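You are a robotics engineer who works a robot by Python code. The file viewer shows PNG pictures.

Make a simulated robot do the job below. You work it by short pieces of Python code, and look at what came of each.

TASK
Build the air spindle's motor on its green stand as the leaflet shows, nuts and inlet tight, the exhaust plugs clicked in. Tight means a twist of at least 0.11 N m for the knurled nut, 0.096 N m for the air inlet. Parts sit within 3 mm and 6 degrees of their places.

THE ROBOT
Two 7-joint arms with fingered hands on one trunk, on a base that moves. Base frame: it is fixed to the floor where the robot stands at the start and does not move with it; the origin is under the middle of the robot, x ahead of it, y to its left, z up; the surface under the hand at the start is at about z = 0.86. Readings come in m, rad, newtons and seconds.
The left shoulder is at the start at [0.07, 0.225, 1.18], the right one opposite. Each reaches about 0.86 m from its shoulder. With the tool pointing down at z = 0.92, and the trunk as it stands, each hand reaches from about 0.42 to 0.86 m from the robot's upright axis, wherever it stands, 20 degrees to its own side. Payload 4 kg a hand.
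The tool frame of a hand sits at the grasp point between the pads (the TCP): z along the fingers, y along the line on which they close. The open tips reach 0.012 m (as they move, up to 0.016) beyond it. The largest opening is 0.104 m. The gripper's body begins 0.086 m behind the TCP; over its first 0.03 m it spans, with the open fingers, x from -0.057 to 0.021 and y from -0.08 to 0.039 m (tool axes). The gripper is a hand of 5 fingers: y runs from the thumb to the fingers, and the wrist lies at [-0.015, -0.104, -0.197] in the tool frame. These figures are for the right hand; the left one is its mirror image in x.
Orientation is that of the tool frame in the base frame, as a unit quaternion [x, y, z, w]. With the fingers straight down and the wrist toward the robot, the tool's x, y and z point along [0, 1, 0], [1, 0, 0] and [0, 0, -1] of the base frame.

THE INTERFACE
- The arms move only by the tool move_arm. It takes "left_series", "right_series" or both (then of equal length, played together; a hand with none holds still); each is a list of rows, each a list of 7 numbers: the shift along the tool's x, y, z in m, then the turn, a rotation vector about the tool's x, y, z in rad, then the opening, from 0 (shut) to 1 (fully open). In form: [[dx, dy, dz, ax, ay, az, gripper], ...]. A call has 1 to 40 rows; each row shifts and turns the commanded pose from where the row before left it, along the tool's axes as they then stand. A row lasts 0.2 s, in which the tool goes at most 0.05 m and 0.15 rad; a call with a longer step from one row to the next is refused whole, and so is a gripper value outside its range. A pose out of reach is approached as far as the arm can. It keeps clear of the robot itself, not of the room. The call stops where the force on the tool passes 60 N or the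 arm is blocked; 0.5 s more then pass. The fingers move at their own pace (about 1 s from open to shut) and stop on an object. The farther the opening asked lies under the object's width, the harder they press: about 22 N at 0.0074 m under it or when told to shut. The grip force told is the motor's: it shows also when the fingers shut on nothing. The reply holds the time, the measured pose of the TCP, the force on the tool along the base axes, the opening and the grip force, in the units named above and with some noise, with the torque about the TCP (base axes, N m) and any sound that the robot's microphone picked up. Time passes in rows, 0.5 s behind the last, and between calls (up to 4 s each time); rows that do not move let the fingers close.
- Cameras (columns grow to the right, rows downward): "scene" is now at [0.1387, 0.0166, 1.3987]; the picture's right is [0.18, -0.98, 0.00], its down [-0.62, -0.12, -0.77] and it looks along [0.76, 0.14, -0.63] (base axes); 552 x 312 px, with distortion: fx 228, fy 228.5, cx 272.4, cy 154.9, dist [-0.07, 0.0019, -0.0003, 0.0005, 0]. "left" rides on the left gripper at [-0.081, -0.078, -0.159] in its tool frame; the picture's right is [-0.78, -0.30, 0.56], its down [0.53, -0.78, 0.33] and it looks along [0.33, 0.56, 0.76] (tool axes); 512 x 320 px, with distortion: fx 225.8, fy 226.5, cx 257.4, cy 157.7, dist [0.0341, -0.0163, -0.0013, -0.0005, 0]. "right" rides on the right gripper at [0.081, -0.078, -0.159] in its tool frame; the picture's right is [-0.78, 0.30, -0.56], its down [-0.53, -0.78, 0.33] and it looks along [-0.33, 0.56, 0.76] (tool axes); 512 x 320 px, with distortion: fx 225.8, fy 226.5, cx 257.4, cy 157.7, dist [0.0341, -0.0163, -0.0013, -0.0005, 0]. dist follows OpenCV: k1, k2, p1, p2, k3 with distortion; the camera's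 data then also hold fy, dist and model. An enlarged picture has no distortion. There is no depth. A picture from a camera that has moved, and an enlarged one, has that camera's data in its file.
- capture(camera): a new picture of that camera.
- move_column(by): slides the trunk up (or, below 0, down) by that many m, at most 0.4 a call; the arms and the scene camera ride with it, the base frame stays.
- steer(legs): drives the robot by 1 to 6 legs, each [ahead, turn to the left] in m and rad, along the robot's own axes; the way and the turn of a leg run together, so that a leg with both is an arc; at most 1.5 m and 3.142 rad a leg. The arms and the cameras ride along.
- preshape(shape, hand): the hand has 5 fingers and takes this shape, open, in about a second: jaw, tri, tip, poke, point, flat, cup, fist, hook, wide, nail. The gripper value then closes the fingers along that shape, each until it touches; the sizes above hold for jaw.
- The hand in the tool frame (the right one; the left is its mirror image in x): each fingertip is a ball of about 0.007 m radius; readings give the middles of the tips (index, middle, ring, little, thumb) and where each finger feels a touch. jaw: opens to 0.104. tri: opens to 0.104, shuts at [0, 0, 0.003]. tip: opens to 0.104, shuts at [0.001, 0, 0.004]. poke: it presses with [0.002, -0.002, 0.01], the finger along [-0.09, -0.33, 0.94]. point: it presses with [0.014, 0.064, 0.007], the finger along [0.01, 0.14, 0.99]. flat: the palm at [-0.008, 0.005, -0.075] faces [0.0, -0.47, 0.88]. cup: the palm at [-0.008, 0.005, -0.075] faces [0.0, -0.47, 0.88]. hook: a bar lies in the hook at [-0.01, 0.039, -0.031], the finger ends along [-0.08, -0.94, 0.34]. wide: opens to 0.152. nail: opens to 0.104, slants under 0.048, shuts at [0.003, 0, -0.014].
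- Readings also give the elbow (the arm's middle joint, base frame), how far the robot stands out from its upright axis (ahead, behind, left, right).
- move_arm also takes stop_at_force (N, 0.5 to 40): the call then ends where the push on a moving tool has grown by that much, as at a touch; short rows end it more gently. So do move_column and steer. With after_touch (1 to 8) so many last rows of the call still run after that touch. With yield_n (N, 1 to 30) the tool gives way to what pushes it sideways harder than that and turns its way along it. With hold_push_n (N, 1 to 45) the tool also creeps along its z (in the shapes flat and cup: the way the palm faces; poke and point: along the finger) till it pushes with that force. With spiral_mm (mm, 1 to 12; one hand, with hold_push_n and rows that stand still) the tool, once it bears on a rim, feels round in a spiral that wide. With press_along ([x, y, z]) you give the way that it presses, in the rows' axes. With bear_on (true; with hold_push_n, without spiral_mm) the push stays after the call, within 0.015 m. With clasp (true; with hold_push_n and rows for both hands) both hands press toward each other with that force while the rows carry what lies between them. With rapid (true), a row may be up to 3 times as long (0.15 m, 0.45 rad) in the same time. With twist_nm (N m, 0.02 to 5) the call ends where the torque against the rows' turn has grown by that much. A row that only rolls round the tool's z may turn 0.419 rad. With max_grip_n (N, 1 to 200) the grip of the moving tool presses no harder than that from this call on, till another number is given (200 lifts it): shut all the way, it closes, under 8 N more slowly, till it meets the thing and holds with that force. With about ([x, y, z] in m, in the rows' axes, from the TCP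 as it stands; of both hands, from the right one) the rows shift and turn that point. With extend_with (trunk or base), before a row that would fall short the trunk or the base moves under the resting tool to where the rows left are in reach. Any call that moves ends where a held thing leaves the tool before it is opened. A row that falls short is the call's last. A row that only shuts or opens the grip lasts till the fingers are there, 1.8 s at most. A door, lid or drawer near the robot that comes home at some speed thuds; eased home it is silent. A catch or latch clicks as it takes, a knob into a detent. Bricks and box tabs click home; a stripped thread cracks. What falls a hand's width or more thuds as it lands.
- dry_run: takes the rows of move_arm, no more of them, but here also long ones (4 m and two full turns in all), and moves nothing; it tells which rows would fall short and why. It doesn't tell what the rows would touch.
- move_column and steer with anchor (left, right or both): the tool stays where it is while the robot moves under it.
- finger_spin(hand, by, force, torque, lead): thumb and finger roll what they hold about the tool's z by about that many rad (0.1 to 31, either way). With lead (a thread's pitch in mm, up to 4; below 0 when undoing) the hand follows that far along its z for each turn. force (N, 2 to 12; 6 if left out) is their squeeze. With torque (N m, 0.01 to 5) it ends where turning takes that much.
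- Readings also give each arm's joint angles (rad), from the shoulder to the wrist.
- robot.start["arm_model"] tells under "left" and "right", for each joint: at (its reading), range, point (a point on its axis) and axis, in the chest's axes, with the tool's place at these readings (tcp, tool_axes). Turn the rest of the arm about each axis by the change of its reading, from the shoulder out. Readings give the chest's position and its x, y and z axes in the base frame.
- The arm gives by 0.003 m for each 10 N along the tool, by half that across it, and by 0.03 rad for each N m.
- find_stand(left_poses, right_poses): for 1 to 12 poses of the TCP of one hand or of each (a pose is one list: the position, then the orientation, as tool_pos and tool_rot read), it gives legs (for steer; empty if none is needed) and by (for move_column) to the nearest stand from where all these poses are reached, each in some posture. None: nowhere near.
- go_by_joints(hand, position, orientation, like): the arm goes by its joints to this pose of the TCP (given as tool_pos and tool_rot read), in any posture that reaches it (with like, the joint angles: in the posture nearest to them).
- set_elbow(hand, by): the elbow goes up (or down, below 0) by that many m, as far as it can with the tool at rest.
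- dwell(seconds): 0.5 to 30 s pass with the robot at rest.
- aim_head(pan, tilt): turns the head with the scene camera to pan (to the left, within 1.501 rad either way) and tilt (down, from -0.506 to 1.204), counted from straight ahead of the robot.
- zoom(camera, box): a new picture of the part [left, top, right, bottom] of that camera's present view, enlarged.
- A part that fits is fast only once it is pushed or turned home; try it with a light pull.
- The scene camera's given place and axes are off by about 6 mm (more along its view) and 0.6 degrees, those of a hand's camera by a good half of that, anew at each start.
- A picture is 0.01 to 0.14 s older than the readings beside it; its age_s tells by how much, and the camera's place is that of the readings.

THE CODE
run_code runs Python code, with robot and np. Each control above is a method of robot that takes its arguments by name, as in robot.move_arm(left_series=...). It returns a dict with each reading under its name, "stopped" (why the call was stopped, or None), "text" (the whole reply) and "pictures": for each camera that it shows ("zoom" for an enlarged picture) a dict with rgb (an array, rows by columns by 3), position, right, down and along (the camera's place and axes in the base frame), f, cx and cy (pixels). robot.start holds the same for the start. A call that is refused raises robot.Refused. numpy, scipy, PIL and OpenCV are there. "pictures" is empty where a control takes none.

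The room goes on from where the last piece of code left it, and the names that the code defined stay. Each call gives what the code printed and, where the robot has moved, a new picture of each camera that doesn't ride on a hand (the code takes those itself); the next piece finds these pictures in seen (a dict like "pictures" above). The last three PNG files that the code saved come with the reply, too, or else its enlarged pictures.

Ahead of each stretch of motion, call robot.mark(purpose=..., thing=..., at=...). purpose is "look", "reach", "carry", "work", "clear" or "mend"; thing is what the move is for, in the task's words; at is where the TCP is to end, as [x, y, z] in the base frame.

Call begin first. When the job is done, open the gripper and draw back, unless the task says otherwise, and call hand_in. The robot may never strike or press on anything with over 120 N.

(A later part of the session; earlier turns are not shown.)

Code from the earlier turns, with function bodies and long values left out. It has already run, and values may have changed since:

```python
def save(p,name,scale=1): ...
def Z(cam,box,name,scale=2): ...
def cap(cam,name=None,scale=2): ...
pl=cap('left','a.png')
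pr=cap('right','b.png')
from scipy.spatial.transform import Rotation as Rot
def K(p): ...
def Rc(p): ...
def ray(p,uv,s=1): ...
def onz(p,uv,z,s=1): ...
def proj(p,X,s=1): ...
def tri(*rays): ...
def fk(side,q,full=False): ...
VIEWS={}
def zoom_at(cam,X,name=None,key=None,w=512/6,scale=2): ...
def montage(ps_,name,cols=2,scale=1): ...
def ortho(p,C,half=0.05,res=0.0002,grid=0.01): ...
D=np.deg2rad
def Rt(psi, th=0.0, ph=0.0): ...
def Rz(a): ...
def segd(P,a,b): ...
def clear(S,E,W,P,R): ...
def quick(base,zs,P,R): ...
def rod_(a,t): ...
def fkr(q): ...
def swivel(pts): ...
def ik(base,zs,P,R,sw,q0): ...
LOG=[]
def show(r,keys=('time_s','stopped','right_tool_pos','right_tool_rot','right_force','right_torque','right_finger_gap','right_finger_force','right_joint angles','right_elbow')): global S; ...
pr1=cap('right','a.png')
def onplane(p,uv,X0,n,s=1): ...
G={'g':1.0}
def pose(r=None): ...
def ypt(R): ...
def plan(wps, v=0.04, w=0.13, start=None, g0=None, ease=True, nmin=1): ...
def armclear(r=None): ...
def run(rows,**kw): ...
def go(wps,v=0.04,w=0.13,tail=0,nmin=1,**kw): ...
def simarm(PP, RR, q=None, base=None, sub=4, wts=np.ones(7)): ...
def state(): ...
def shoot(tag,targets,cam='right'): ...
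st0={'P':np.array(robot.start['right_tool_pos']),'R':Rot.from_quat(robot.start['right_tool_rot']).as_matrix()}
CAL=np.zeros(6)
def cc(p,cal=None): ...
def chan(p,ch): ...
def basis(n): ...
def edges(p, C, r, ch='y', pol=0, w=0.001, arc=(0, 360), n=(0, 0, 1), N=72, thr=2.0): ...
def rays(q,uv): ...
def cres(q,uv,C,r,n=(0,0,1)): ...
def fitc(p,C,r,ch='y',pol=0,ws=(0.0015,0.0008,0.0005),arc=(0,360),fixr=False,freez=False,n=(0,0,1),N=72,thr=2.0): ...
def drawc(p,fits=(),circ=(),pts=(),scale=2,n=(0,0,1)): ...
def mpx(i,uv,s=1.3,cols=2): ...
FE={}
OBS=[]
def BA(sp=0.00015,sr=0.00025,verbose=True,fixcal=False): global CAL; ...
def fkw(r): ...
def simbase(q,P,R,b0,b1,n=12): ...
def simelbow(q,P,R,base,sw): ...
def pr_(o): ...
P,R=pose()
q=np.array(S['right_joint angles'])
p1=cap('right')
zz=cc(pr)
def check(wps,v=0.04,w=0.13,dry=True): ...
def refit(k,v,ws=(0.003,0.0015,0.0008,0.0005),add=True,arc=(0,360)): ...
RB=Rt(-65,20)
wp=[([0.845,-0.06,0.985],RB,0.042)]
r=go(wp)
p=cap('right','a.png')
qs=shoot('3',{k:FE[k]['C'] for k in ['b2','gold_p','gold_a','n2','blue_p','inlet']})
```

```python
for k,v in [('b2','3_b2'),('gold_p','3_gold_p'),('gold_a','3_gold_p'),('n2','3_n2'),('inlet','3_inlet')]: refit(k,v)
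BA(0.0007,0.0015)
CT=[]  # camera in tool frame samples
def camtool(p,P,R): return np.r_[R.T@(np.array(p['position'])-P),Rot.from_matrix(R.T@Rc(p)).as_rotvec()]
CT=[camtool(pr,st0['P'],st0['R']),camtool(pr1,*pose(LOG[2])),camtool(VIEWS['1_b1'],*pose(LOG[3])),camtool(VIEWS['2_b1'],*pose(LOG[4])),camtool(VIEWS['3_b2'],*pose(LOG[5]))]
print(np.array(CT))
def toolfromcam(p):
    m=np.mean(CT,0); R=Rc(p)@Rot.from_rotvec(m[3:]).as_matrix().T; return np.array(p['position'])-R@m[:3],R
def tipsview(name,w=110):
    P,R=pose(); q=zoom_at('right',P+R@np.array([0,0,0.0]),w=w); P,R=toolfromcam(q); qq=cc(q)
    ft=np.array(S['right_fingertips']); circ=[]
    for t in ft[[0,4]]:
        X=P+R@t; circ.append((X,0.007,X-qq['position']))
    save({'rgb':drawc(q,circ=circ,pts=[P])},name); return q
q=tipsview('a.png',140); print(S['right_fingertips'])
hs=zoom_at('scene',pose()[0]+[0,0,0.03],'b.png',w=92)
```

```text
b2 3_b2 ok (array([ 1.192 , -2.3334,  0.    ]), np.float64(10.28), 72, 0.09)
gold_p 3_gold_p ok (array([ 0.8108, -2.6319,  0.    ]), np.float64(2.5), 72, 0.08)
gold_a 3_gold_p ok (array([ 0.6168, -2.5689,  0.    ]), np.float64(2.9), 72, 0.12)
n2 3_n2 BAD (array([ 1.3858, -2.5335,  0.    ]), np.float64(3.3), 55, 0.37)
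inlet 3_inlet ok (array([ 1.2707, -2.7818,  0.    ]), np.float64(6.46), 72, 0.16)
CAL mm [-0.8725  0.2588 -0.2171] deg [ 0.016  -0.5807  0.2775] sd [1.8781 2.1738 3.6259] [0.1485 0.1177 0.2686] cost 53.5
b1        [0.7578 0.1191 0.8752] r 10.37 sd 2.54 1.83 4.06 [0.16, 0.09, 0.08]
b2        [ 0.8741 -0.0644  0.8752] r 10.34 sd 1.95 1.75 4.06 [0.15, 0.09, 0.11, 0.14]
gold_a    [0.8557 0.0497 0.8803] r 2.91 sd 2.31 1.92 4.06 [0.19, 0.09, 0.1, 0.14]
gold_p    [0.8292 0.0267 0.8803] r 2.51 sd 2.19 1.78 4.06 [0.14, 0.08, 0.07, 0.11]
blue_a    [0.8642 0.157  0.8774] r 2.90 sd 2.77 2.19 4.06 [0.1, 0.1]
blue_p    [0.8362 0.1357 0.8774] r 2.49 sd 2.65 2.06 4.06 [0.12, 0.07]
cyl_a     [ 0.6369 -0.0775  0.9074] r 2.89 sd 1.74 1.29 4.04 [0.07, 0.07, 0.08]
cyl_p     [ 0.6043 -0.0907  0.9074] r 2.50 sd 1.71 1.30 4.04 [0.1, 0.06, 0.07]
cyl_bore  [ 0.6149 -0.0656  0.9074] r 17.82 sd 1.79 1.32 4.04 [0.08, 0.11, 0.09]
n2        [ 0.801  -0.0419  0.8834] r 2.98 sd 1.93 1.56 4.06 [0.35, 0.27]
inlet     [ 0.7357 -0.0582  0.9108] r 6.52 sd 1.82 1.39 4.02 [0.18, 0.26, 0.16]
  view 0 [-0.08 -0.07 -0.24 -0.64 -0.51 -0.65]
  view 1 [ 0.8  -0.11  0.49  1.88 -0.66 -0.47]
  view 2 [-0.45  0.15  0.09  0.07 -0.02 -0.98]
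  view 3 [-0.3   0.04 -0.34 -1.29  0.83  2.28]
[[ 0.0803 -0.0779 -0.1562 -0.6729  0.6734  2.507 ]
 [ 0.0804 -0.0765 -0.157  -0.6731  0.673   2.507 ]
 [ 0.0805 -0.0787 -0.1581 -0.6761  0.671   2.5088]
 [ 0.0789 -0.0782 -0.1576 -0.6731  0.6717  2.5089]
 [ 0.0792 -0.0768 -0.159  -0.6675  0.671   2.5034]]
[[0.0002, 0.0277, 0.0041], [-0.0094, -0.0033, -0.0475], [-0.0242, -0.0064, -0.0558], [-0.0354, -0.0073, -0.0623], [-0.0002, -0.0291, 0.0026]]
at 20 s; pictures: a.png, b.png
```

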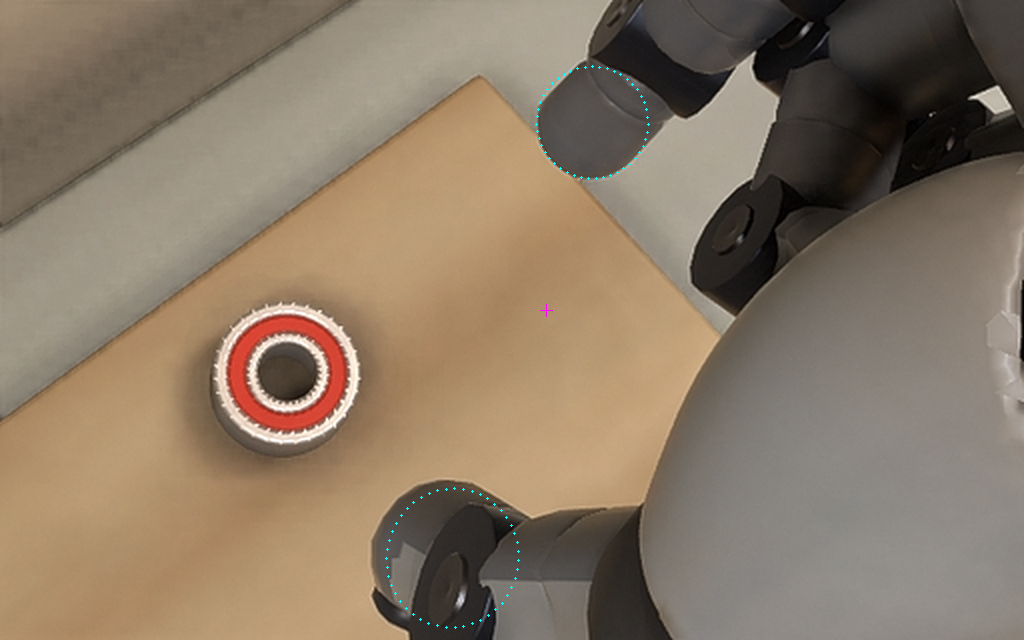

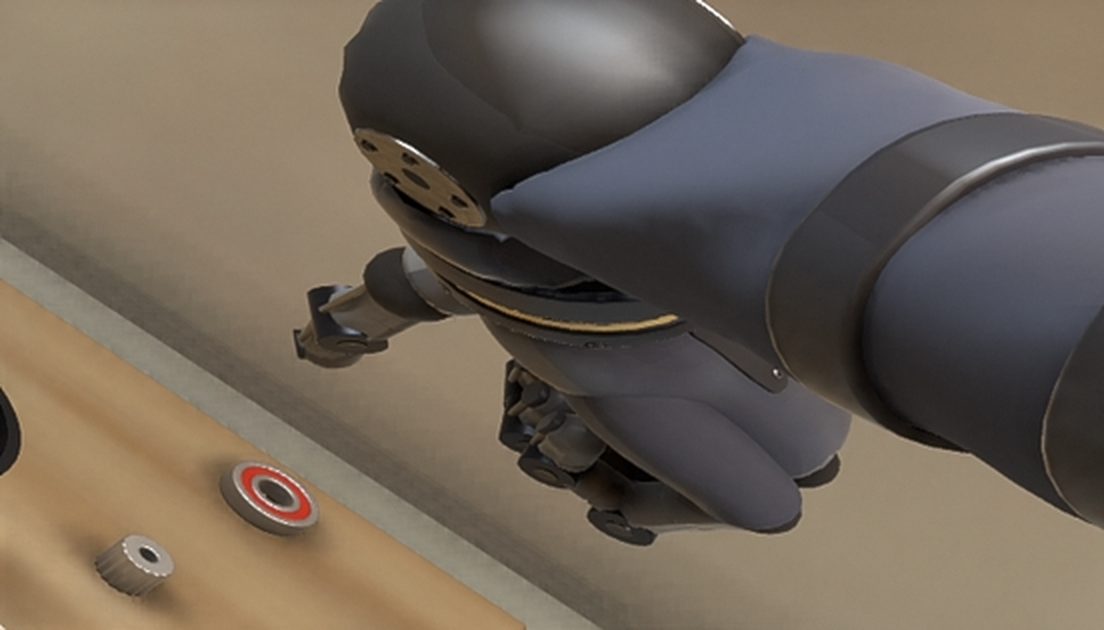

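```python
CMD=[None,None]
def sync(a=1.0,p=None):
    P,R=pose()
    if p is not None:
        P2,R2=toolfromcam(p); P=(P+P2)/2; R=Rot.from_matrix(np.array([R,R2])).mean().as_matrix()
    if CMD[0] is None or a>=1: CMD[0],CMD[1]=P,R
    else:
        CMD[0]=CMD[0]+a*(P-CMD[0]); CMD[1]=Rot.from_rotvec(a*Rot.from_matrix(R@CMD[1].T).as_rotvec()).as_matrix()@CMD[1]
sync(1,VIEWS['3_b2'])
_plan=plan
def plan(wps,v=0.04,w=0.13,start=None,**k): return _plan(wps,v,w,start=start if start is not None else (CMD[0].copy(),CMD[1].copy()),**k)
def run(rows,quiet=False,**kw):
    r=robot.move_arm(right_series=rows,**kw); G['g']=rows[-1][6]
    show(r,keys=('time_s','stopped','right_tool_pos','right_force','right_torque','right_finger_gap','right_finger_force','right_joint angles'))
    P,R=CMD[0].copy(),CMD[1].copy(); Pin=P.copy()
    ab=np.array(kw.get('about',[0,0,0.]))
    for w in rows:
        X=P+R@ab+R@np.array(w[:3]); R=R@Rot.from_rotvec(w[3:6]).as_matrix(); P=X-R@ab
    CMD[0],CMD[1]=P,R; Pm,Rm=pose(); e=Pm-P; er=np.rad2deg(Rot.from_matrix(Rm@R.T).as_rotvec())
    if r['stopped'] or np.linalg.norm(e)>0.004 or 'hold_push_n' in kw:
        if np.linalg.norm(e[:2])<0.003 and np.linalg.norm(er)<1: CMD[0][2]=Pm[2]
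        else: sync(1)
    elif np.linalg.norm(P-Pin)>0.05: sync(0.35)
    print('  meas-cmd mm',(e*1e3).round(1),'deg',er.round(2),'ypt',[float(x) for x in ypt(Rm)],'swivel,clear',armclear()); return r
PC=np.array([0.0002,-0.0007,0.0034])
def tcp(X,R,pc=None): return np.array(X)-R@(PC if pc is None else pc)
wp=[(tcp(FE['b2']['C']+[0,0,0.018],RB),RB,0.040)]
check(wp,dry=False); r=go(wp)
q=shoot('4',{'b2':FE['b2']['C']})[0]; CT.append(camtool(q,*pose()))
f=refit('b2','4_b2')
def intool(q,X):
    P,R=toolfromcam(q); return R.T@(np.array(X)-P)
f2=fitc(q,f['C'],FE['b2']['r'],'r',-1,freez=True,ws=(0.0008,0.0005)); print('by size',f2['C'],'tool',toolfromcam(q)[0],pose()[0])
tipsview('a.png',110); print(S['right_fingertips'])
```

```text
rows 4 min clr 0.081 max err 0.0000 max elbow z 1.30
   q [ 0.95  1.12 -1.61  0.83 -2.24  0.96 -0.74] sw 28 clr 0.081 err 0.0000 elbow [ 0.54 -0.13  1.25]
time_s 20.9 | stopped None | right_tool_pos [0.8757, -0.0682, 0.8943] | right_force [-0.2, 0.2, -0.2] | right_torque [-0.04, -0.02, 0.02] | right_finger_gap 0.0397 | right_finger_force 0.1 | right_joint angles [0.96, 1.105, -1.656, 0.805, -2.217, 0.927, -0.738] | 
  >> right joints allow a turn about the tool's z of: [0.524, -0.698]
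  meas-cmd mm [ 2.5 -2.6 -2.1] deg [ 0.09 -0.27  0.1 ] ypt [-64.9, 20.29, -0.03] swivel,clear (29.6, 0.081)
b2 4_b2 ok (array([ 0.5514, -0.6391,  0.    ]), np.float64(10.34), 70, 0.18)
by size [ 0.8747 -0.065   0.8753] tool [ 0.8756 -0.0692  0.8956] [ 0.8757 -0.0682  0.8943]
[[0.0002, 0.0277, 0.0041], [-0.0094, -0.0033, -0.0475], [-0.0242, -0.0064, -0.0558], [-0.0354, -0.0073, -0.0623], [-0.0002, -0.0291, 0.0026]]
at 21 s; pictures: scene, a.png
```

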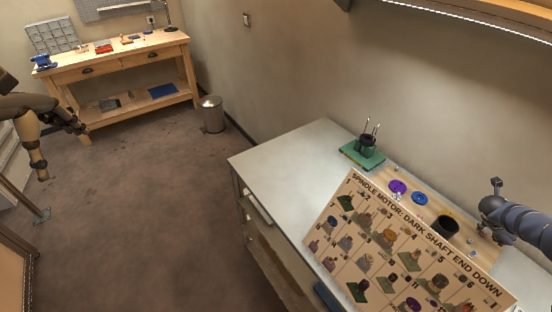

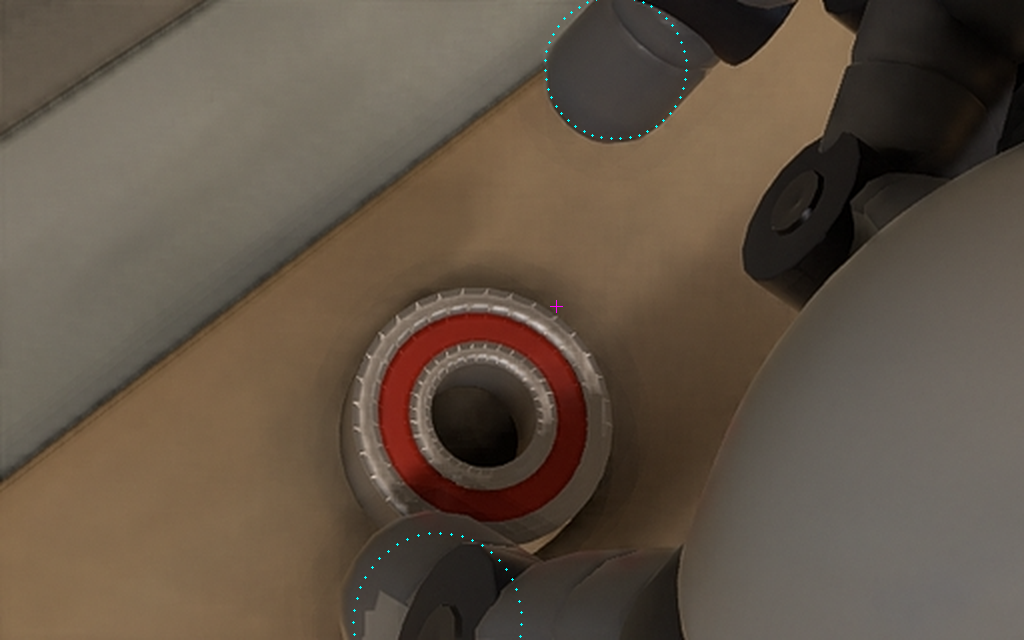

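```python
for r in LOG[3:]:
    P,R=pose(r); Pk,Rk=fkw(r); print(r['robot x, y, heading'],r['chest position'],r['chest axes'][0],r['chest axes'][2],P,(Pk-P)*1e3)
Pq,Rq=toolfromcam(q)
d=f2['C']-(Pq+Rq@PC); print('bearing top centre from pinch centre',d*1e3,'in pinch axes',Rt(-65).T@d*1e3)
for rr,ch,pol in [(0.013,'y',0),(0.005,'y',1),(0.007,'r',1)]:
    g=fitc(VIEWS['3_b2'],FE['b2']['C']+[0.001,-0.001,0],rr,ch,pol); print(rr,g['r'],g['n'],g['rms'])
```

```text
[0.0007, -0.0009, -0.003] [-0.0004, 0.0001, 1.3489] [1.0, 0.0, 0.0] [0.0, -0.0001, 1.0] [ 0.6899 -0.0205  1.1407] [-0.4843 -0.24    1.0401]
[0.0008, 0.0002, 0.953] [0.0004, -0.0002, 1.3502] [0.5795, 0.8149, -0.0002] [0.0001, 0.0002, 1.0] [ 0.6906 -0.0247  1.1416] [ 0.0802 -0.1511  0.0932]
[0.0008, 0.0002, 0.953] [0.0003, -0.0004, 1.3502] [0.5799, 0.8147, -0.0001] [0.0, 0.0001, 1.0] [ 0.843  -0.057   0.9837] [ 1.0463 -0.6365  0.4829]
[0.0008, 0.0002, 0.953] [0.0012, 0.0002, 1.3507] [0.5799, 0.8147, 0.0001] [0.0, -0.0001, 1.0] [ 0.8757 -0.0682  0.8943] [ 1.9387 -0.7135 -0.1851]
bearing top centre from pinch centre [ -1.9069   3.0521 -17.1894] in pinch axes [-0.4383 -3.5721 17.1894]
0.013 0.012406349244692132 60 0.33160146799306517
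0.005 0.00536676138672513 59 0.29974033324050253
0.007 0.007381443353061286 72 0.10002559651096696
at 21 s; pictures: none, as the robot has not moved
```

```python
def rel(ds,g=None):
    # rows for world-frame steps ds (no turn)
    R=CMD[1]; g=G['g'] if g is None else g/0.104
    return [[float(x) for x in R.T@np.array(d,float)]+[0.,0.,0.,float(g)] for d in ds]
def still(n,g=None): return rel([[0,0,0]]*n,g)
sync(1,q)
rows=rel([[d[0]*0.6,d[1]*0.6,-0.003],[d[0]*0.4,d[1]*0.4,-0.004],[0,0,-0.003],[0,0,-0.002]]+[[0,0,-0.001]]*13)
r=run(rows,stop_at_force=2.0)
print(r['text'])
q=tipsview('a.png',110); CT.append(camtool(q,*pose()))
f2=fitc(q,FE['b2']['C'],FE['b2']['r'],'r',-1,freez=True,ws=(0.002,0.0008,0.0005)); Pq,Rq=toolfromcam(q)
print(f2['n'],f2['C'],Pq,'in pinch axes',Rt(-65).T@(f2['C']-(Pq+Rq@PC))*1e3)
```

```text
time_s 23.4 | stopped stopped in row 10 (right hand): the force on the tool changed by as much as was asked; the commanded pose now lies on the row's line, as far along as the tool got | right_tool_pos [0.8725, -0.0646, 0.8817] | right_force [-0.8, 0.2, 1.5] | right_torque [-0.01, 0.02, 0.01] | right_finger_gap 0.0394 | right_finger_force 0.0 | right_joint angles [0.937, 1.075, -1.656, 0.775, -2.217, 0.909, -0.723] | 
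  >> right_touch: [-, -, -, -, [-0.0054, -0.0307, 0.0123]]
  >> right joints allow a turn about the tool's z of: [0.349, -0.698]
  >> stopped in row 10 (right hand): the force on the tool changed by as much as was asked; the commanded pose now lies on the row's line, as far along as the tool got
  meas-cmd mm [-1.3  1.1 11.7] deg [ 0.09 -0.1  -0.11] ypt [-65.01, 20.4, -0.04] swivel,clear (30.3, 0.073)
time_s: 23.4
left_tool_pos: [-0.0339, 0.5576, 1.3197]
left_tool_rot: [0.304, 0.953, -0.001, 0.002]
left_force: [-0.2, -0.7, 0.5]
left_torque: [-0.02, -0.01, -0.03]
left_finger_gap: 0.1038
left_finger_force: 0.1
left_shape: jaw
left_fingertips: [[-0.0062, 0.0581, 0.0024], [0.0113, 0.0587, 0.004], [0.0278, 0.0607, -0.0002], [0.0436, 0.0578, -0.0195], [0.0005, -0.059, 0.0021]]
left_joint angles: [0.977, 1.208, -0.223, 2.15, 1.346, -1.859, 0.651]
left_elbow: [-0.3276, 0.4553, 1.3021]
right_tool_pos: [0.8725, -0.0646, 0.8817]
right_tool_rot: [0.961, 0.213, 0.173, -0.038]
right_force: [-0.8, 0.2, 1.5]
right_torque: [-0.01, 0.02, 0.01]
right_finger_gap: 0.0394
right_finger_force: 0.0
right_shape: tip
right_fingertips: [[0.0002, 0.0277, 0.0041], [-0.0094, -0.0033, -0.0475], [-0.0242, -0.0064, -0.0558], [-0.0354, -0.0073, -0.0623], [0.0004, -0.0281, 0.0032]]
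right_touch: [-, -, -, -, [-0.0054, -0.0307, 0.0123]]
right_joint angles: [0.937, 1.075, -1.656, 0.775, -2.217, 0.909, -0.723]
right_elbow: [0.5328, -0.1229, 1.248]
right joints allow a turn about the tool's z of: [0.349, -0.698]
trunk travel left (down, up): [-0.847, 0.093]
robot x, y, heading: [0.0008, 0.0002, 0.953]
stands out: [0.511, 0.27, 0.611, 0.793]
chest position: [0.0012, 0.0003, 1.3507]
chest axes: [[0.5799, 0.8147, 0.0], [-0.8147, 0.5799, -0.0001], [0.0, 0.0, 1.0]]
head pan, tilt: [-0.052, 0.752]
stopped in row 10 (right hand): the force on the tool changed by as much as was asked; the commanded pose now lies on the row's line, as far along as the tool got
72 [ 0.8749 -0.0637  0.8739] [ 0.8723 -0.0648  0.8819] in pinch axes [1.4453 0.7991 4.9016]
at 23 s; pictures: scene, a.png
```

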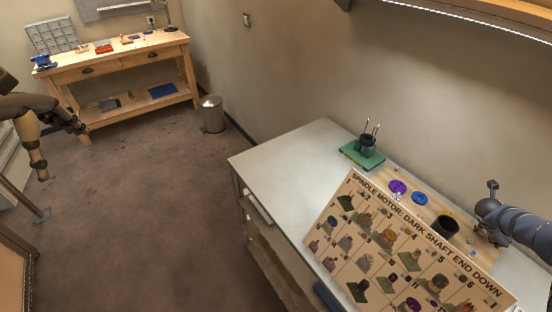

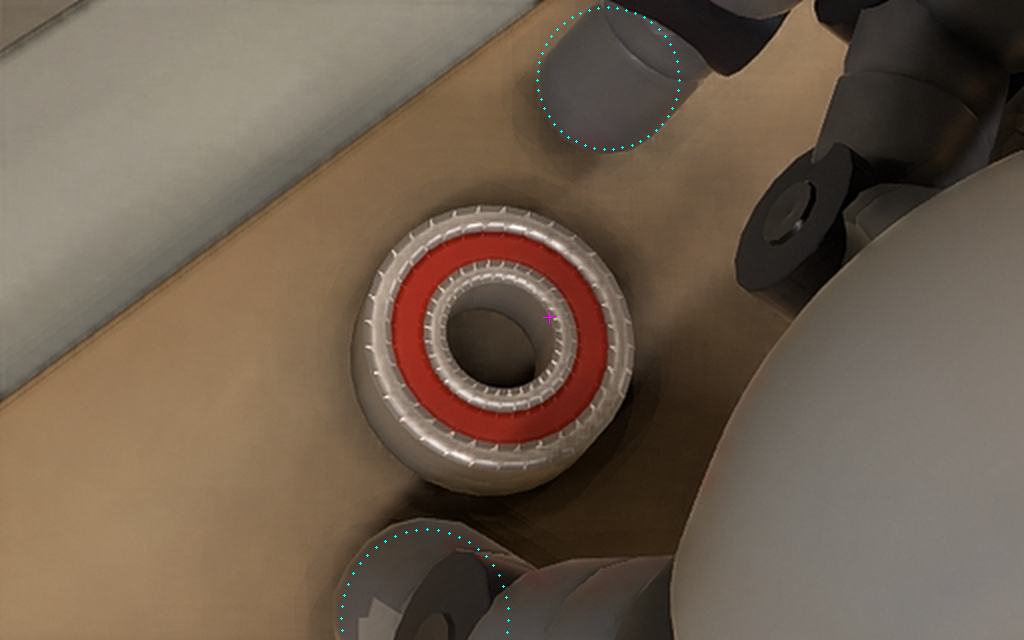

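```python
ux=Rt(-65)[:,0]
rows=rel([ux*0.0014+[0,0,0.0002]],0.036)+still(1,0.0)
r=run(rows,max_grip_n=8)
print(r['right_fingertips'])
q=tipsview('a.png',100); CT.append(camtool(q,*pose()))
f2=fitc(q,FE['b2']['C'],FE['b2']['r'],'r',-1,freez=True,ws=(0.002,0.0008,0.0005)); Pq,Rq=toolfromcam(q)
print(f2['n'],f2['C'],Pq,'in pinch axes',Rt(-65).T@(f2['C']-(Pq+Rq@PC))*1e3)
```

```text
time_s 24.6 | stopped None | right_tool_pos [0.8762, -0.0633, 0.8827] | right_force [0.8, 0.8, 0.8] | right_torque [-0.01, 0.0, 0.04] | right_finger_gap 0.0265 | right_finger_force 6.2 | right_joint angles [0.939, 1.066, -1.655, 0.757, -2.213, 0.908, -0.733] | 
  >> right_touch: [[-0.0013, 0.0122, 0.0056], -, -, -, [-0.0004, -0.0142, 0.005]]
  >> right joints allow a turn about the tool's z of: [0.349, -0.698]
  meas-cmd mm [1.2 1.8 0.8] deg [ 0.09 -0.1  -0.11] ypt [-65.01, 20.4, -0.04] swivel,clear (30.2, 0.072)
[[0.0011, 0.0165, 0.0026], [-0.009, -0.0041, -0.0512], [-0.025, -0.0064, -0.0591], [-0.0356, -0.0069, -0.0655], [0.0006, -0.019, 0.002]]
62 [ 0.8758 -0.0648  0.8743] [ 0.8752 -0.0643  0.8823] in pinch axes [-1.0506  1.4613  4.9199]
at 25 s; pictures: scene, a.png
```

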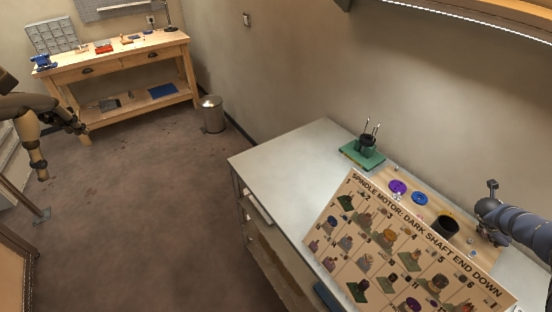

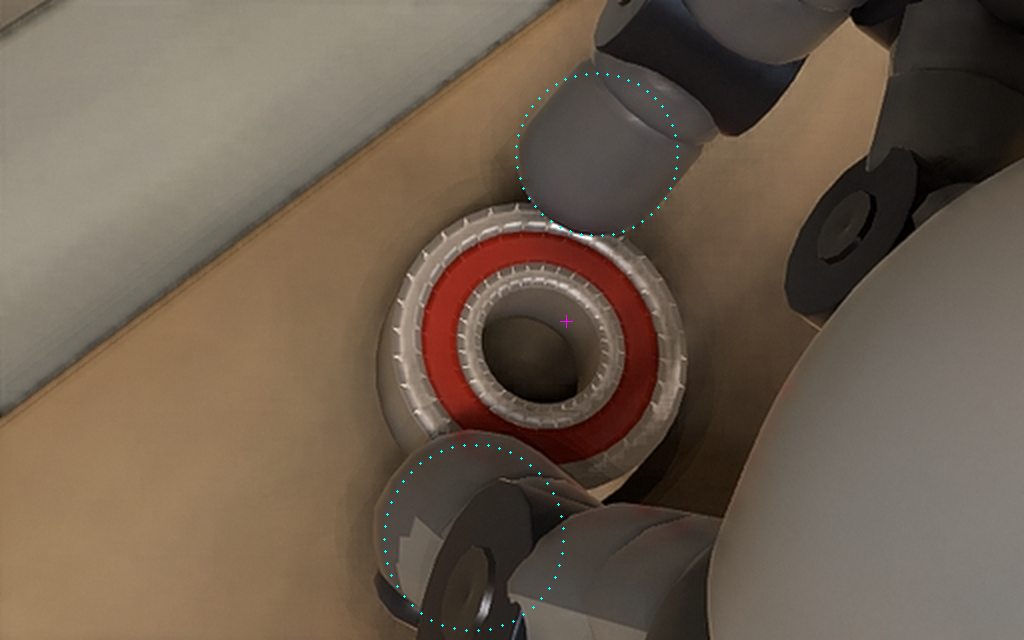

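```python
robot.mark(purpose='mend',thing='bearing',at=[0.875,-0.064,0.880])
sync(1,q)
rows=rel([-ux*0.0007],0.031)+rel([[0,0,-0.0007]]*7,0.031)
r=run(rows,stop_at_force=2.5); print(r['right_fingertips'])
r=run(rel([[0,0,-0.0008]],0.028)+still(1,0.0),max_grip_n=8)
print(r['right_fingertips'])
q=tipsview('a.png',100); CT.append(camtool(q,*pose()))
f2=fitc(q,FE['b2']['C'],FE['b2']['r'],'r',-1,freez=True,ws=(0.002,0.0008,0.0005)); Pq,Rq=toolfromcam(q)
print(f2['n'],f2['C'],Pq,'in pinch axes',Rt(-65).T@(f2['C']-(Pq+Rq@PC))*1e3)
```

```text
time_s 26.6 | stopped stopped in row 5 (right hand): the force on the tool changed by as much as was asked; the commanded pose now lies on the row's line, as far along as the tool got | right_tool_pos [0.8746, -0.0652, 0.8821] | right_force [0.3, 0.5, 0.0] | right_torque [0.0, 0.03, 0.01] | right_finger_gap 0.0289 | right_finger_force 0.1 | right_joint angles [0.935, 1.066, -1.655, 0.759, -2.213, 0.906, -0.73] | 
  >> right_touch: [-, -, -, -, [-0.0045, -0.0194, 0.0084]]
  >> right joints allow a turn about the tool's z of: [0.349, -0.698]
  >> stopped in row 5 (right hand): the force on the tool changed by as much as was asked; the commanded pose now lies on the row's line, as far along as the tool got
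  meas-cmd mm [-0.5 -1.1  4.5] deg [ 0.02 -0.01  0.1 ] ypt [-64.9, 20.4, -0.06] swivel,clear (30.3, 0.071)
[[0.0013, 0.0197, 0.0038], [-0.009, -0.0041, -0.0512], [-0.024, -0.0068, -0.0591], [-0.0362, -0.0081, -0.0657], [-0.0002, -0.0206, 0.0024]]
time_s 27.5 | stopped None | right_tool_pos [0.8742, -0.0649, 0.8821] | right_force [0.2, 1.0, 2.4] | right_torque [0.0, 0.02, 0.0] | right_finger_gap 0.0249 | right_finger_force 8.0 | right_joint angles [0.935, 1.066, -1.655, 0.759, -2.213, 0.904, -0.73] | 
  >> right_touch: [[-0.0001, 0.0122, 0.0044], -, -, -, [-0.0012, -0.015, 0.006]]
  >> right joints allow a turn about the tool's z of: [0.349, -0.698]
  meas-cmd mm [-0.9 -0.8  0.8] deg [ 0.02 -0.01  0.1 ] ypt [-64.9, 20.4, -0.06] swivel,clear (30.3, 0.071)
[[0.0014, 0.0171, 0.0042], [-0.0084, -0.0044, -0.0499], [-0.0254, -0.0074, -0.0582], [-0.0357, -0.0083, -0.0635], [0.0009, -0.0187, 0.0019]]
64 [ 0.873  -0.0634  0.8735] [ 0.8724 -0.0634  0.8809] in pinch axes [-0.7609  0.9664  4.2586]
at 27 s; pictures: scene, a.png
```

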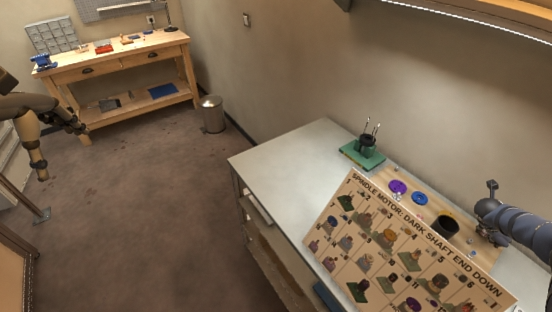

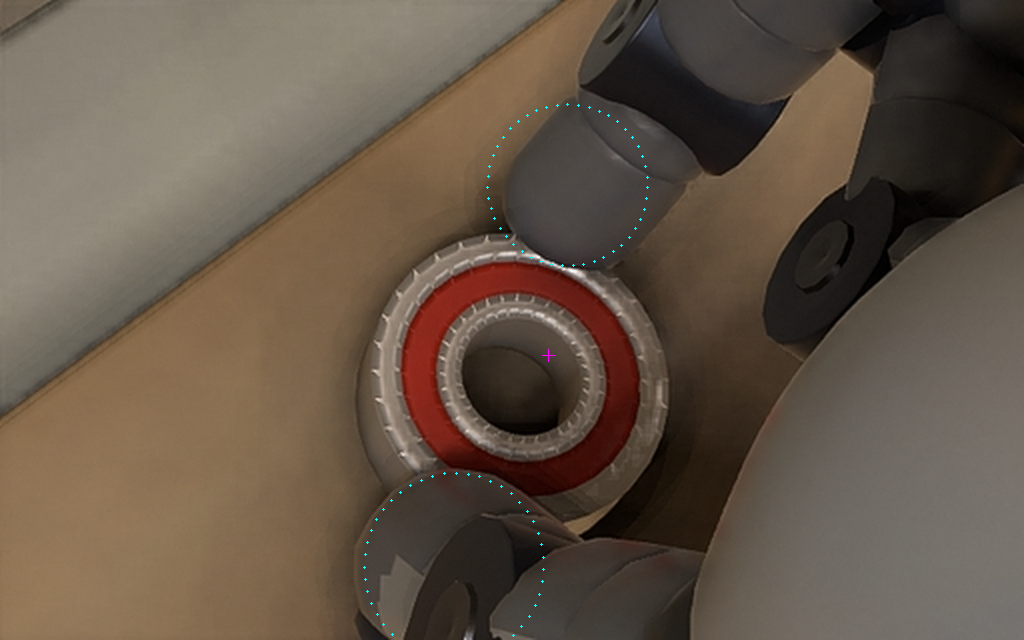

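```python
robot.mark(purpose='carry',thing='bearing',at=[0.90,0.465,0.975])
def held(r_,ch,pol,guess,name=None,w=100,ws=(0.003,0.0015,0.0008,0.0005)):
    P,R=pose(); q=zoom_at('right',P+R@np.array(guess),w=w); Pq,Rq=toolfromcam(q)
    f=fitc(q,Pq+Rq@np.array(guess),r_,ch,pol,ws=ws,freez=True)
    if name: save({'rgb':drawc(q,[f])},name)
    return f,Rq.T@(f['C']-Pq),q
g0=Rq.T@(f2['C']-Pq); print(g0)
r=run(rel([[0,0,0.003],[0,0,0.006],[0,0,0.006]],0.0)+still(2,0.0))
f,g1,q=held(FE['b2']['r'],'r',-1,g0,'a.png'); print(g1,f['n'],f['rms'],f['C']); print(r['right_fingertips'])
```

```text
[-0.002   0.0003  0.0071]
time_s 29.1 | stopped stopped in row 5 (right hand): the held thing left the tool; the commanded pose is now the measured one | right_tool_pos [0.8753, -0.065, 0.8934] | right_force [0.4, 0.0, -0.8] | right_torque [-0.02, 0.02, -0.01] | right_finger_gap 0.0051 | right_finger_force 0.0 | right_joint angles [0.96, 1.105, -1.653, 0.819, -2.227, 0.937, -0.726] | 
  >> right_mean force: [0.18, -0.21, 0.2]
  >> right joints allow a turn about the tool's z of: [0.524, -0.698]
  >> stopped in row 5 (right hand): the held thing left the tool; the commanded pose is now the measured one
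  meas-cmd mm [ 0.2 -0.9 -2.9] deg [ 0.04 -0.   -0.01] ypt [-65.01, 20.4, -0.04] swivel,clear (29.2, 0.081)
Traceback (most recent call last):
  File "code32", line 10, in <module>
    f,g1,q=held(FE['b2']['r'],'r',-1,g0,'a.png'); print(g1,f['n'],f['rms'],f['C']); print(r['right_fingertips'])
           ~~~~^^^^^^^^^^^^^^^^^^^^^^^^^^^^^^^^^
  File "code32", line 7, in held
    return f,Rq.T@(f['C']-Pq),q
                   ~^^^^^
TypeError: 'NoneType' object is not subscriptable
at 29 s; pictures: scene, a.png
```

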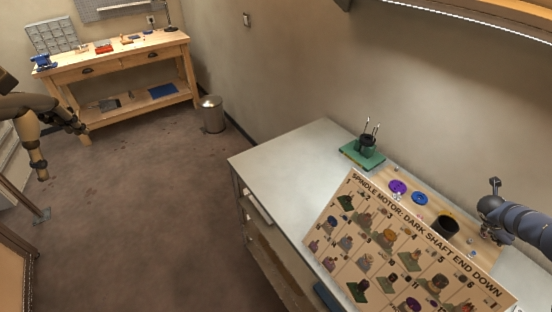

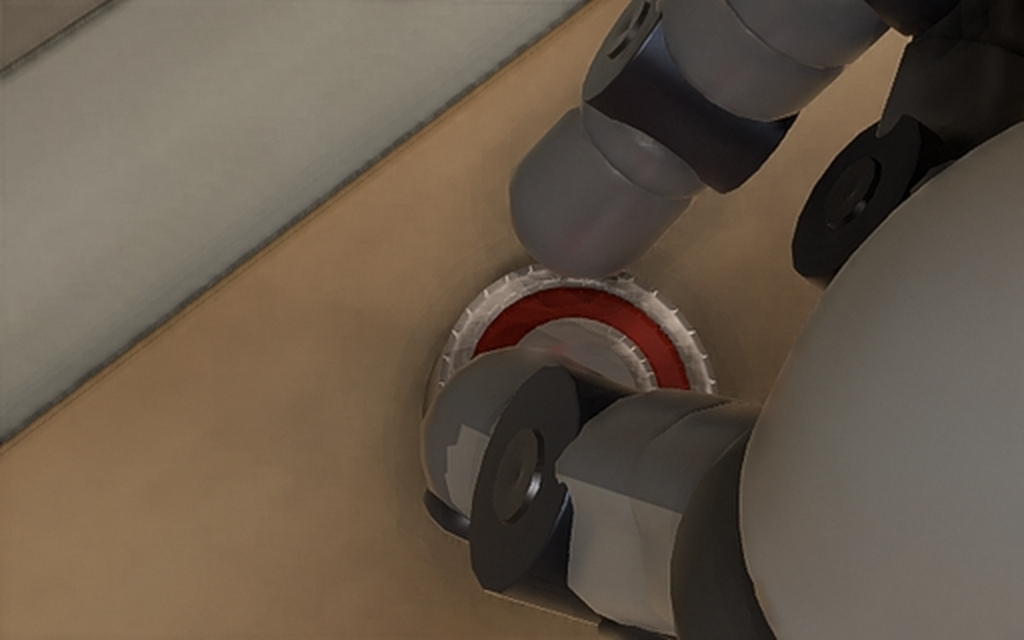

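```python
robot.mark(purpose='mend',thing='bearing',at=[0.875,-0.064,0.875])
r=show(robot.preshape(shape='nail',hand='right')); G['g']=1.0; print(r['right_fingertips'])
r=run(still(1,0.036)); print(r['right_fingertips'])
q=tipsview('a.png',150); CT.append(camtool(q,*pose()))
f2=fitc(q,FE['b2']['C'],FE['b2']['r'],'r',-1,freez=True,ws=(0.003,0.002,0.0008,0.0005)); Pq,Rq=toolfromcam(q)
print(f2['n'],f2['C'],Pq)
hs=zoom_at('scene',pose()[0]+[0,0,0.02],'b.png',w=92)
```

```text
time_s 30.0 | stopped None | right_tool_pos [0.8752, -0.065, 0.8934] | right_tool_rot [0.961, 0.213, 0.173, -0.038] | right_force [1.2, -0.7, -1.0] | right_torque [-0.02, 0.0, 0.0] | right_finger_gap 0.096 | right_finger_force 0.1 | right_joint angles [0.96, 1.105, -1.653, 0.82, -2.227, 0.937, -0.726] | right_elbow [0.5379, -0.1295, 1.2571] | 
[[0.0006, 0.0511, 0.0044], [-0.0077, -0.0026, -0.0466], [-0.024, -0.0064, -0.0552], [-0.0353, -0.008, -0.0624], [-0.0006, -0.0588, 0.0018]]
time_s 32.2 | stopped None | right_tool_pos [0.8753, -0.065, 0.8934] | right_force [0.0, 0.0, -0.5] | right_torque [0.01, 0.01, 0.03] | right_finger_gap 0.0351 | right_finger_force 0.1 | right_joint angles [0.96, 1.105, -1.653, 0.82, -2.227, 0.937, -0.726] | 
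  >> right_mean force: [-0.01, -0.03, -0.09]
  >> right joints allow a turn about the tool's z of: [0.524, -0.698]
  meas-cmd mm [ 0.2 -0.9  0. ] deg [ 0.04 -0.   -0.01] ypt [-65.01, 20.4, -0.04] swivel,clear (29.2, 0.081)
[[0.0015, 0.0255, -0.0135], [-0.0092, -0.0023, -0.0472], [-0.0255, -0.0064, -0.0561], [-0.0353, -0.008, -0.0624], [0.0021, -0.0259, -0.0151]]
56 [ 0.87   -0.067   0.8742] [ 0.8743 -0.0647  0.8947]
at 32 s; pictures: scene, a.png, b.png
```

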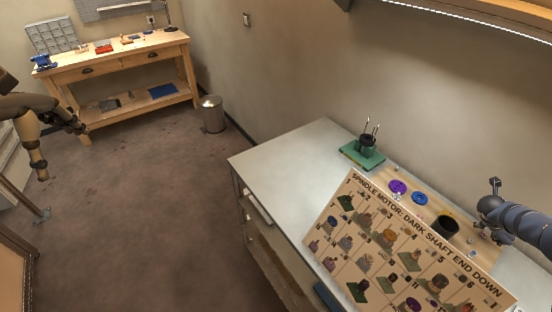

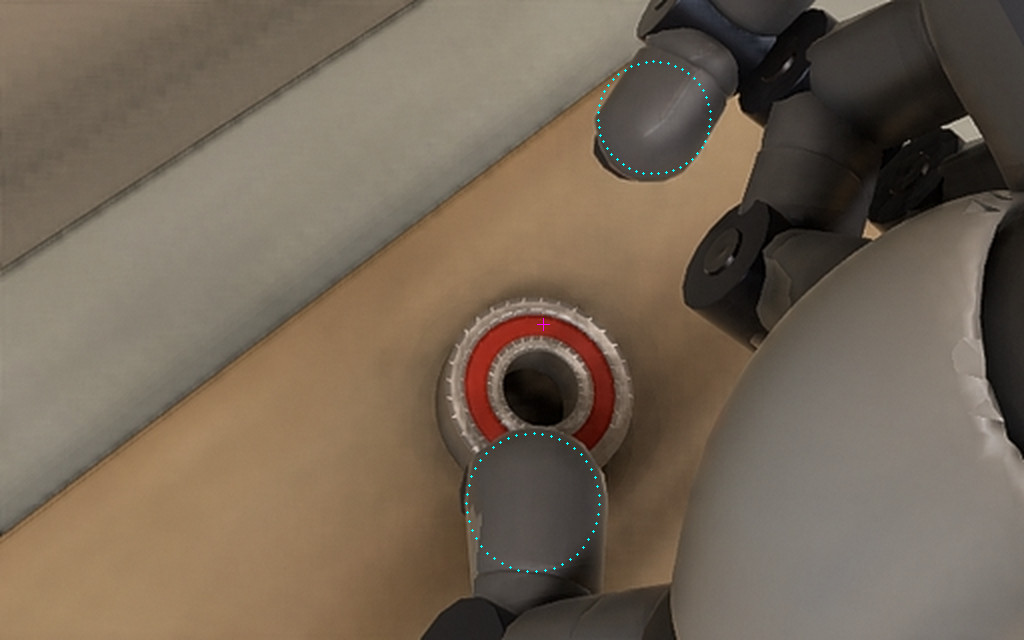

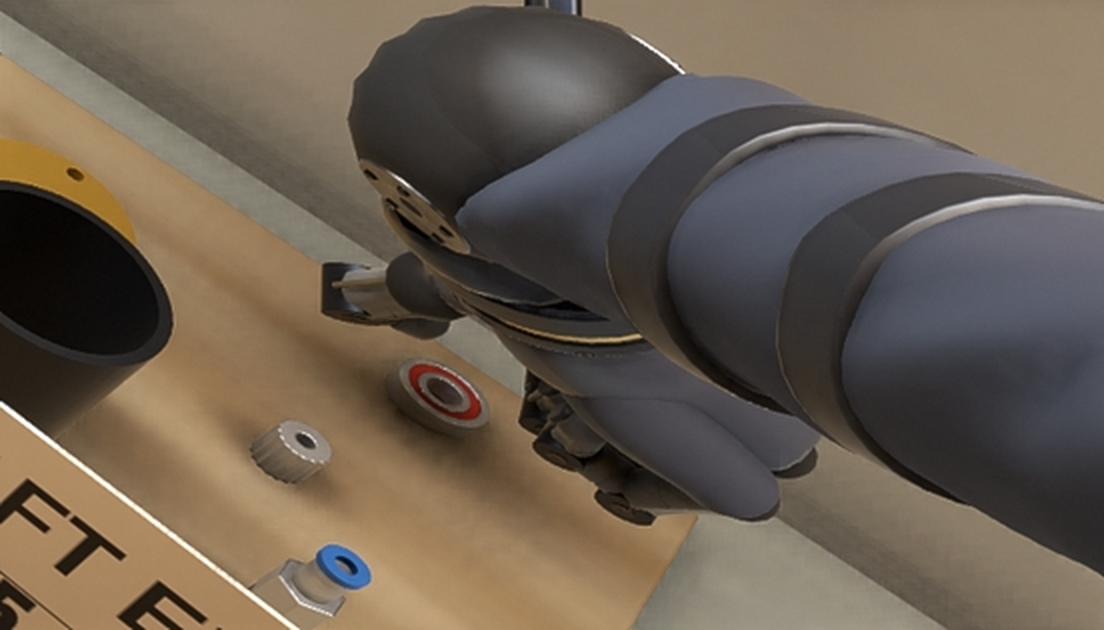

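```python
def cam2tool(cal):
    m=np.mean(CT,0); Rm=Rot.from_rotvec(m[3:]).as_matrix(); return m[:3]+Rm@cal[:3],Rm@Rot.from_rotvec(cal[3:]).as_matrix()
t_,R_=cam2tool(CAL); Xc0=R_.T@(np.zeros(3)-t_); rd=-t_/np.linalg.norm(t_); e1,e2,_=basis(rd); tgt=-0.003*rd
def ex1(cal,Xc0=Xc0,rd=rd,e1=e1,e2=e2,tgt=tgt):
    t,R=cam2tool(cal); e=t+R@Xc0-tgt; return np.array([e@e1/0.0004,e@e2/0.0004,e@rd/0.0012])
EXTRA=[ex1]
BA(0.0007,0.0015)
f2=fitc(q,f2['C']+[0,0,0.002],FE['b2']['r'],'r',-1,freez=True,ws=(0.002,0.0008,0.0005)); Pq,Rq=toolfromcam(q); print(f2['C'],Pq)
sync(1,q)
X=f2['C']+(CMD[0]-Pq)
PN=np.array([0.0018,-0.0002,-0.0143])
RB=Rt(-65,12)
rows,_,_=plan([(tcp([X[0],X[1],0.8683+0.0085+0.004],RB,PN),RB,0.036)],v=0.008,w=0.05)
r=run(rows+still(1))
q=tipsview('a.png',120); CT.append(camtool(q,*pose()))
f2=fitc(q,f2['C'],FE['b2']['r'],'r',-1,freez=True,ws=(0.002,0.0008,0.0005)); Pq,Rq=toolfromcam(q)
print(f2['n'],f2['C'],Pq,'in pinch axes',Rt(-65).T@(f2['C']-(Pq+Rq@PN))*1e3)
```

```text
CAL mm [-0.7974 -0.0715 -2.7381] deg [ 0.0466 -0.5621  0.3216] sd [0.4435 0.5889 1.091 ] [0.0992 0.081  0.1433] cost 56.8
b1        [0.7578 0.12   0.877 ] r 10.39 sd 0.82 0.75 1.18 [0.15, 0.09, 0.07]
b2        [ 0.8742 -0.0638  0.877 ] r 10.36 sd 0.66 0.75 1.18 [0.16, 0.09, 0.11, 0.13, 0.18]
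gold_a    [0.8559 0.0505 0.8821] r 2.92 sd 0.74 0.75 1.18 [0.2, 0.09, 0.11, 0.14]
gold_p    [0.8293 0.0274 0.8821] r 2.52 sd 0.69 0.72 1.18 [0.14, 0.09, 0.07, 0.11]
blue_a    [0.8643 0.158  0.8792] r 2.90 sd 0.95 0.84 1.21 [0.1, 0.09]
blue_p    [0.8363 0.1366 0.8792] r 2.50 sd 0.88 0.80 1.21 [0.12, 0.07]
cyl_a     [ 0.6366 -0.0768  0.9091] r 2.89 sd 0.55 0.71 1.12 [0.07, 0.07, 0.08]
cyl_p     [ 0.6039 -0.09    0.9091] r 2.50 sd 0.56 0.76 1.12 [0.1, 0.06, 0.07]
cyl_bore  [ 0.6146 -0.0648  0.9091] r 17.85 sd 0.56 0.74 1.12 [0.08, 0.11, 0.1]
n2        [ 0.801  -0.0413  0.8852] r 2.98 sd 0.61 0.68 1.17 [0.35, 0.27]
inlet     [ 0.7355 -0.0575  0.9126] r 6.53 sd 0.55 0.66 1.13 [0.18, 0.26, 0.17]
  view 0 [ 0.05 -0.26 -0.24 -0.91 -0.32 -0.66]
  view 1 [ 0.95 -0.12  0.44  1.85 -0.63 -0.45]
  view 2 [-0.34  0.12  0.03  0.03  0.06 -0.99]
  view 3 [-0.3  -0.11 -0.16 -0.98  0.72  2.22]
  view 4 [-0.13  0.44 -0.01 -0.01  0.04  0.04]
[ 0.8698 -0.0662  0.8761] [ 0.8743 -0.0647  0.8947]
time_s 33.7 | stopped None | right_tool_pos [0.8704, -0.0667, 0.8658] | right_force [0.9, 0.4, -0.1] | right_torque [0.01, 0.04, -0.02] | right_finger_gap 0.0353 | right_finger_force 0.0 | right_joint angles [0.929, 0.929, -1.614, 0.483, -2.049, 0.944, -1.037] | 
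  >> right joints allow a turn about the tool's z of: [0.0, -1.047]
  meas-cmd mm [-1.1 -0.7 -0.6] deg [-0.33  0.05  0.05] ypt [-64.95, 11.82, -0.27] swivel,clear (28.1, 0.054)
72 [ 0.8703 -0.0665  0.8751] [ 0.8713 -0.0666  0.8657] in pinch axes [ 0.2955 -0.2041  4.9857]
at 34 s; pictures: scene, a.png
```

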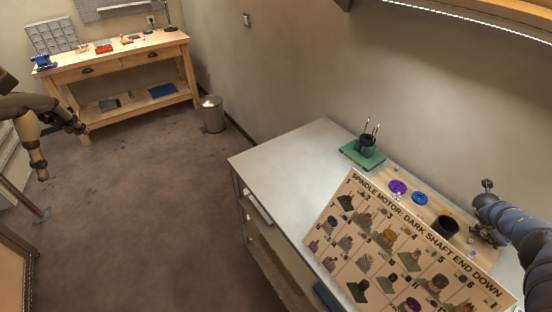

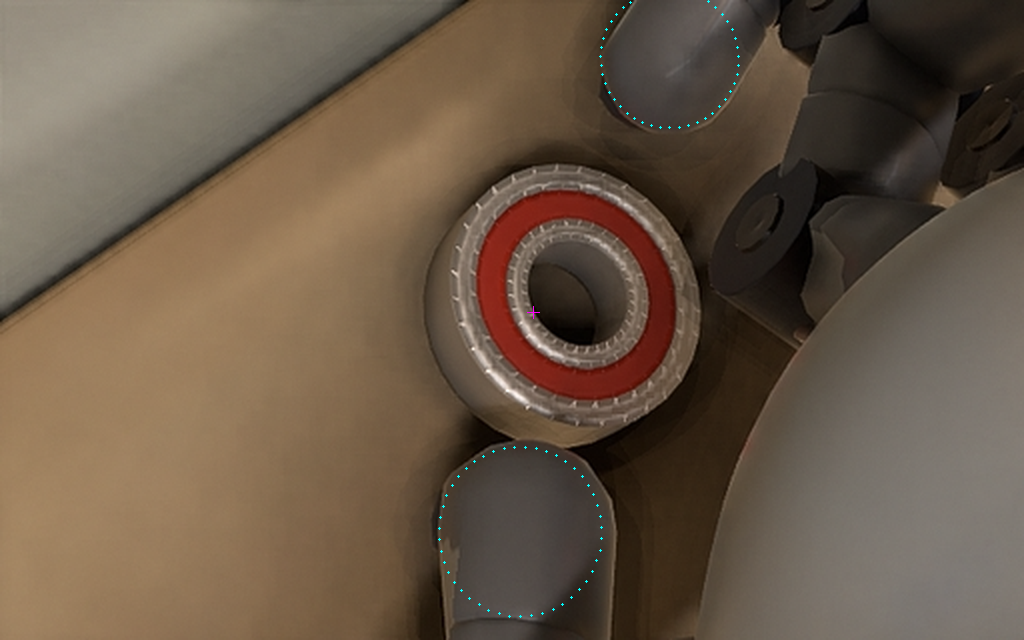

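```python
def down(): return [float(x) for x in CMD[1].T@np.array([0,0,-1.])]
r=run(still(5),hold_push_n=3,press_along=down()); print(r['right_fingertips'])
q=tipsview('a.png',120); CT.append(camtool(q,*pose()))
f2=fitc(q,f2['C'],FE['b2']['r'],'r',-1,freez=True,ws=(0.002,0.0008,0.0005)); Pq,Rq=toolfromcam(q)
print(f2['n'],f2['C'],Pq,'in pinch axes',Rt(-65).T@(f2['C']-(Pq+Rq@PN))*1e3)
```

```text
time_s 35.2 | stopped None | right_tool_pos [0.8702, -0.0668, 0.8622] | right_force [0.4, 0.1, 2.8] | right_torque [0.05, 0.0, -0.01] | right_finger_gap 0.0355 | right_finger_force 0.1 | right_joint angles [0.918, 0.906, -1.607, 0.442, -2.037, 0.929, -1.054] | 
  >> right_mean force: [0.19, 0.21, 0.83]
  >> right_touch: [-, -, -, -, [-0.0021, -0.0278, -0.0064]]
  >> right joints allow a turn about the tool's z of: [0.0, -1.047]
  meas-cmd mm [-1.3 -0.8 -4.2] deg [-0.18 -0.03 -0.05] ypt [-65.05, 11.95, -0.18] swivel,clear (28.1, 0.049)
[[0.0015, 0.0255, -0.0135], [-0.0092, -0.0023, -0.0472], [-0.0255, -0.0064, -0.0561], [-0.0353, -0.008, -0.0624], [0.0021, -0.0259, -0.0151]]
72 [ 0.8695 -0.0681  0.8764] [ 0.8704 -0.0681  0.8629] in pinch axes [ 0.4121 -0.1748  0.8859]
at 35 s; pictures: scene, a.png
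```

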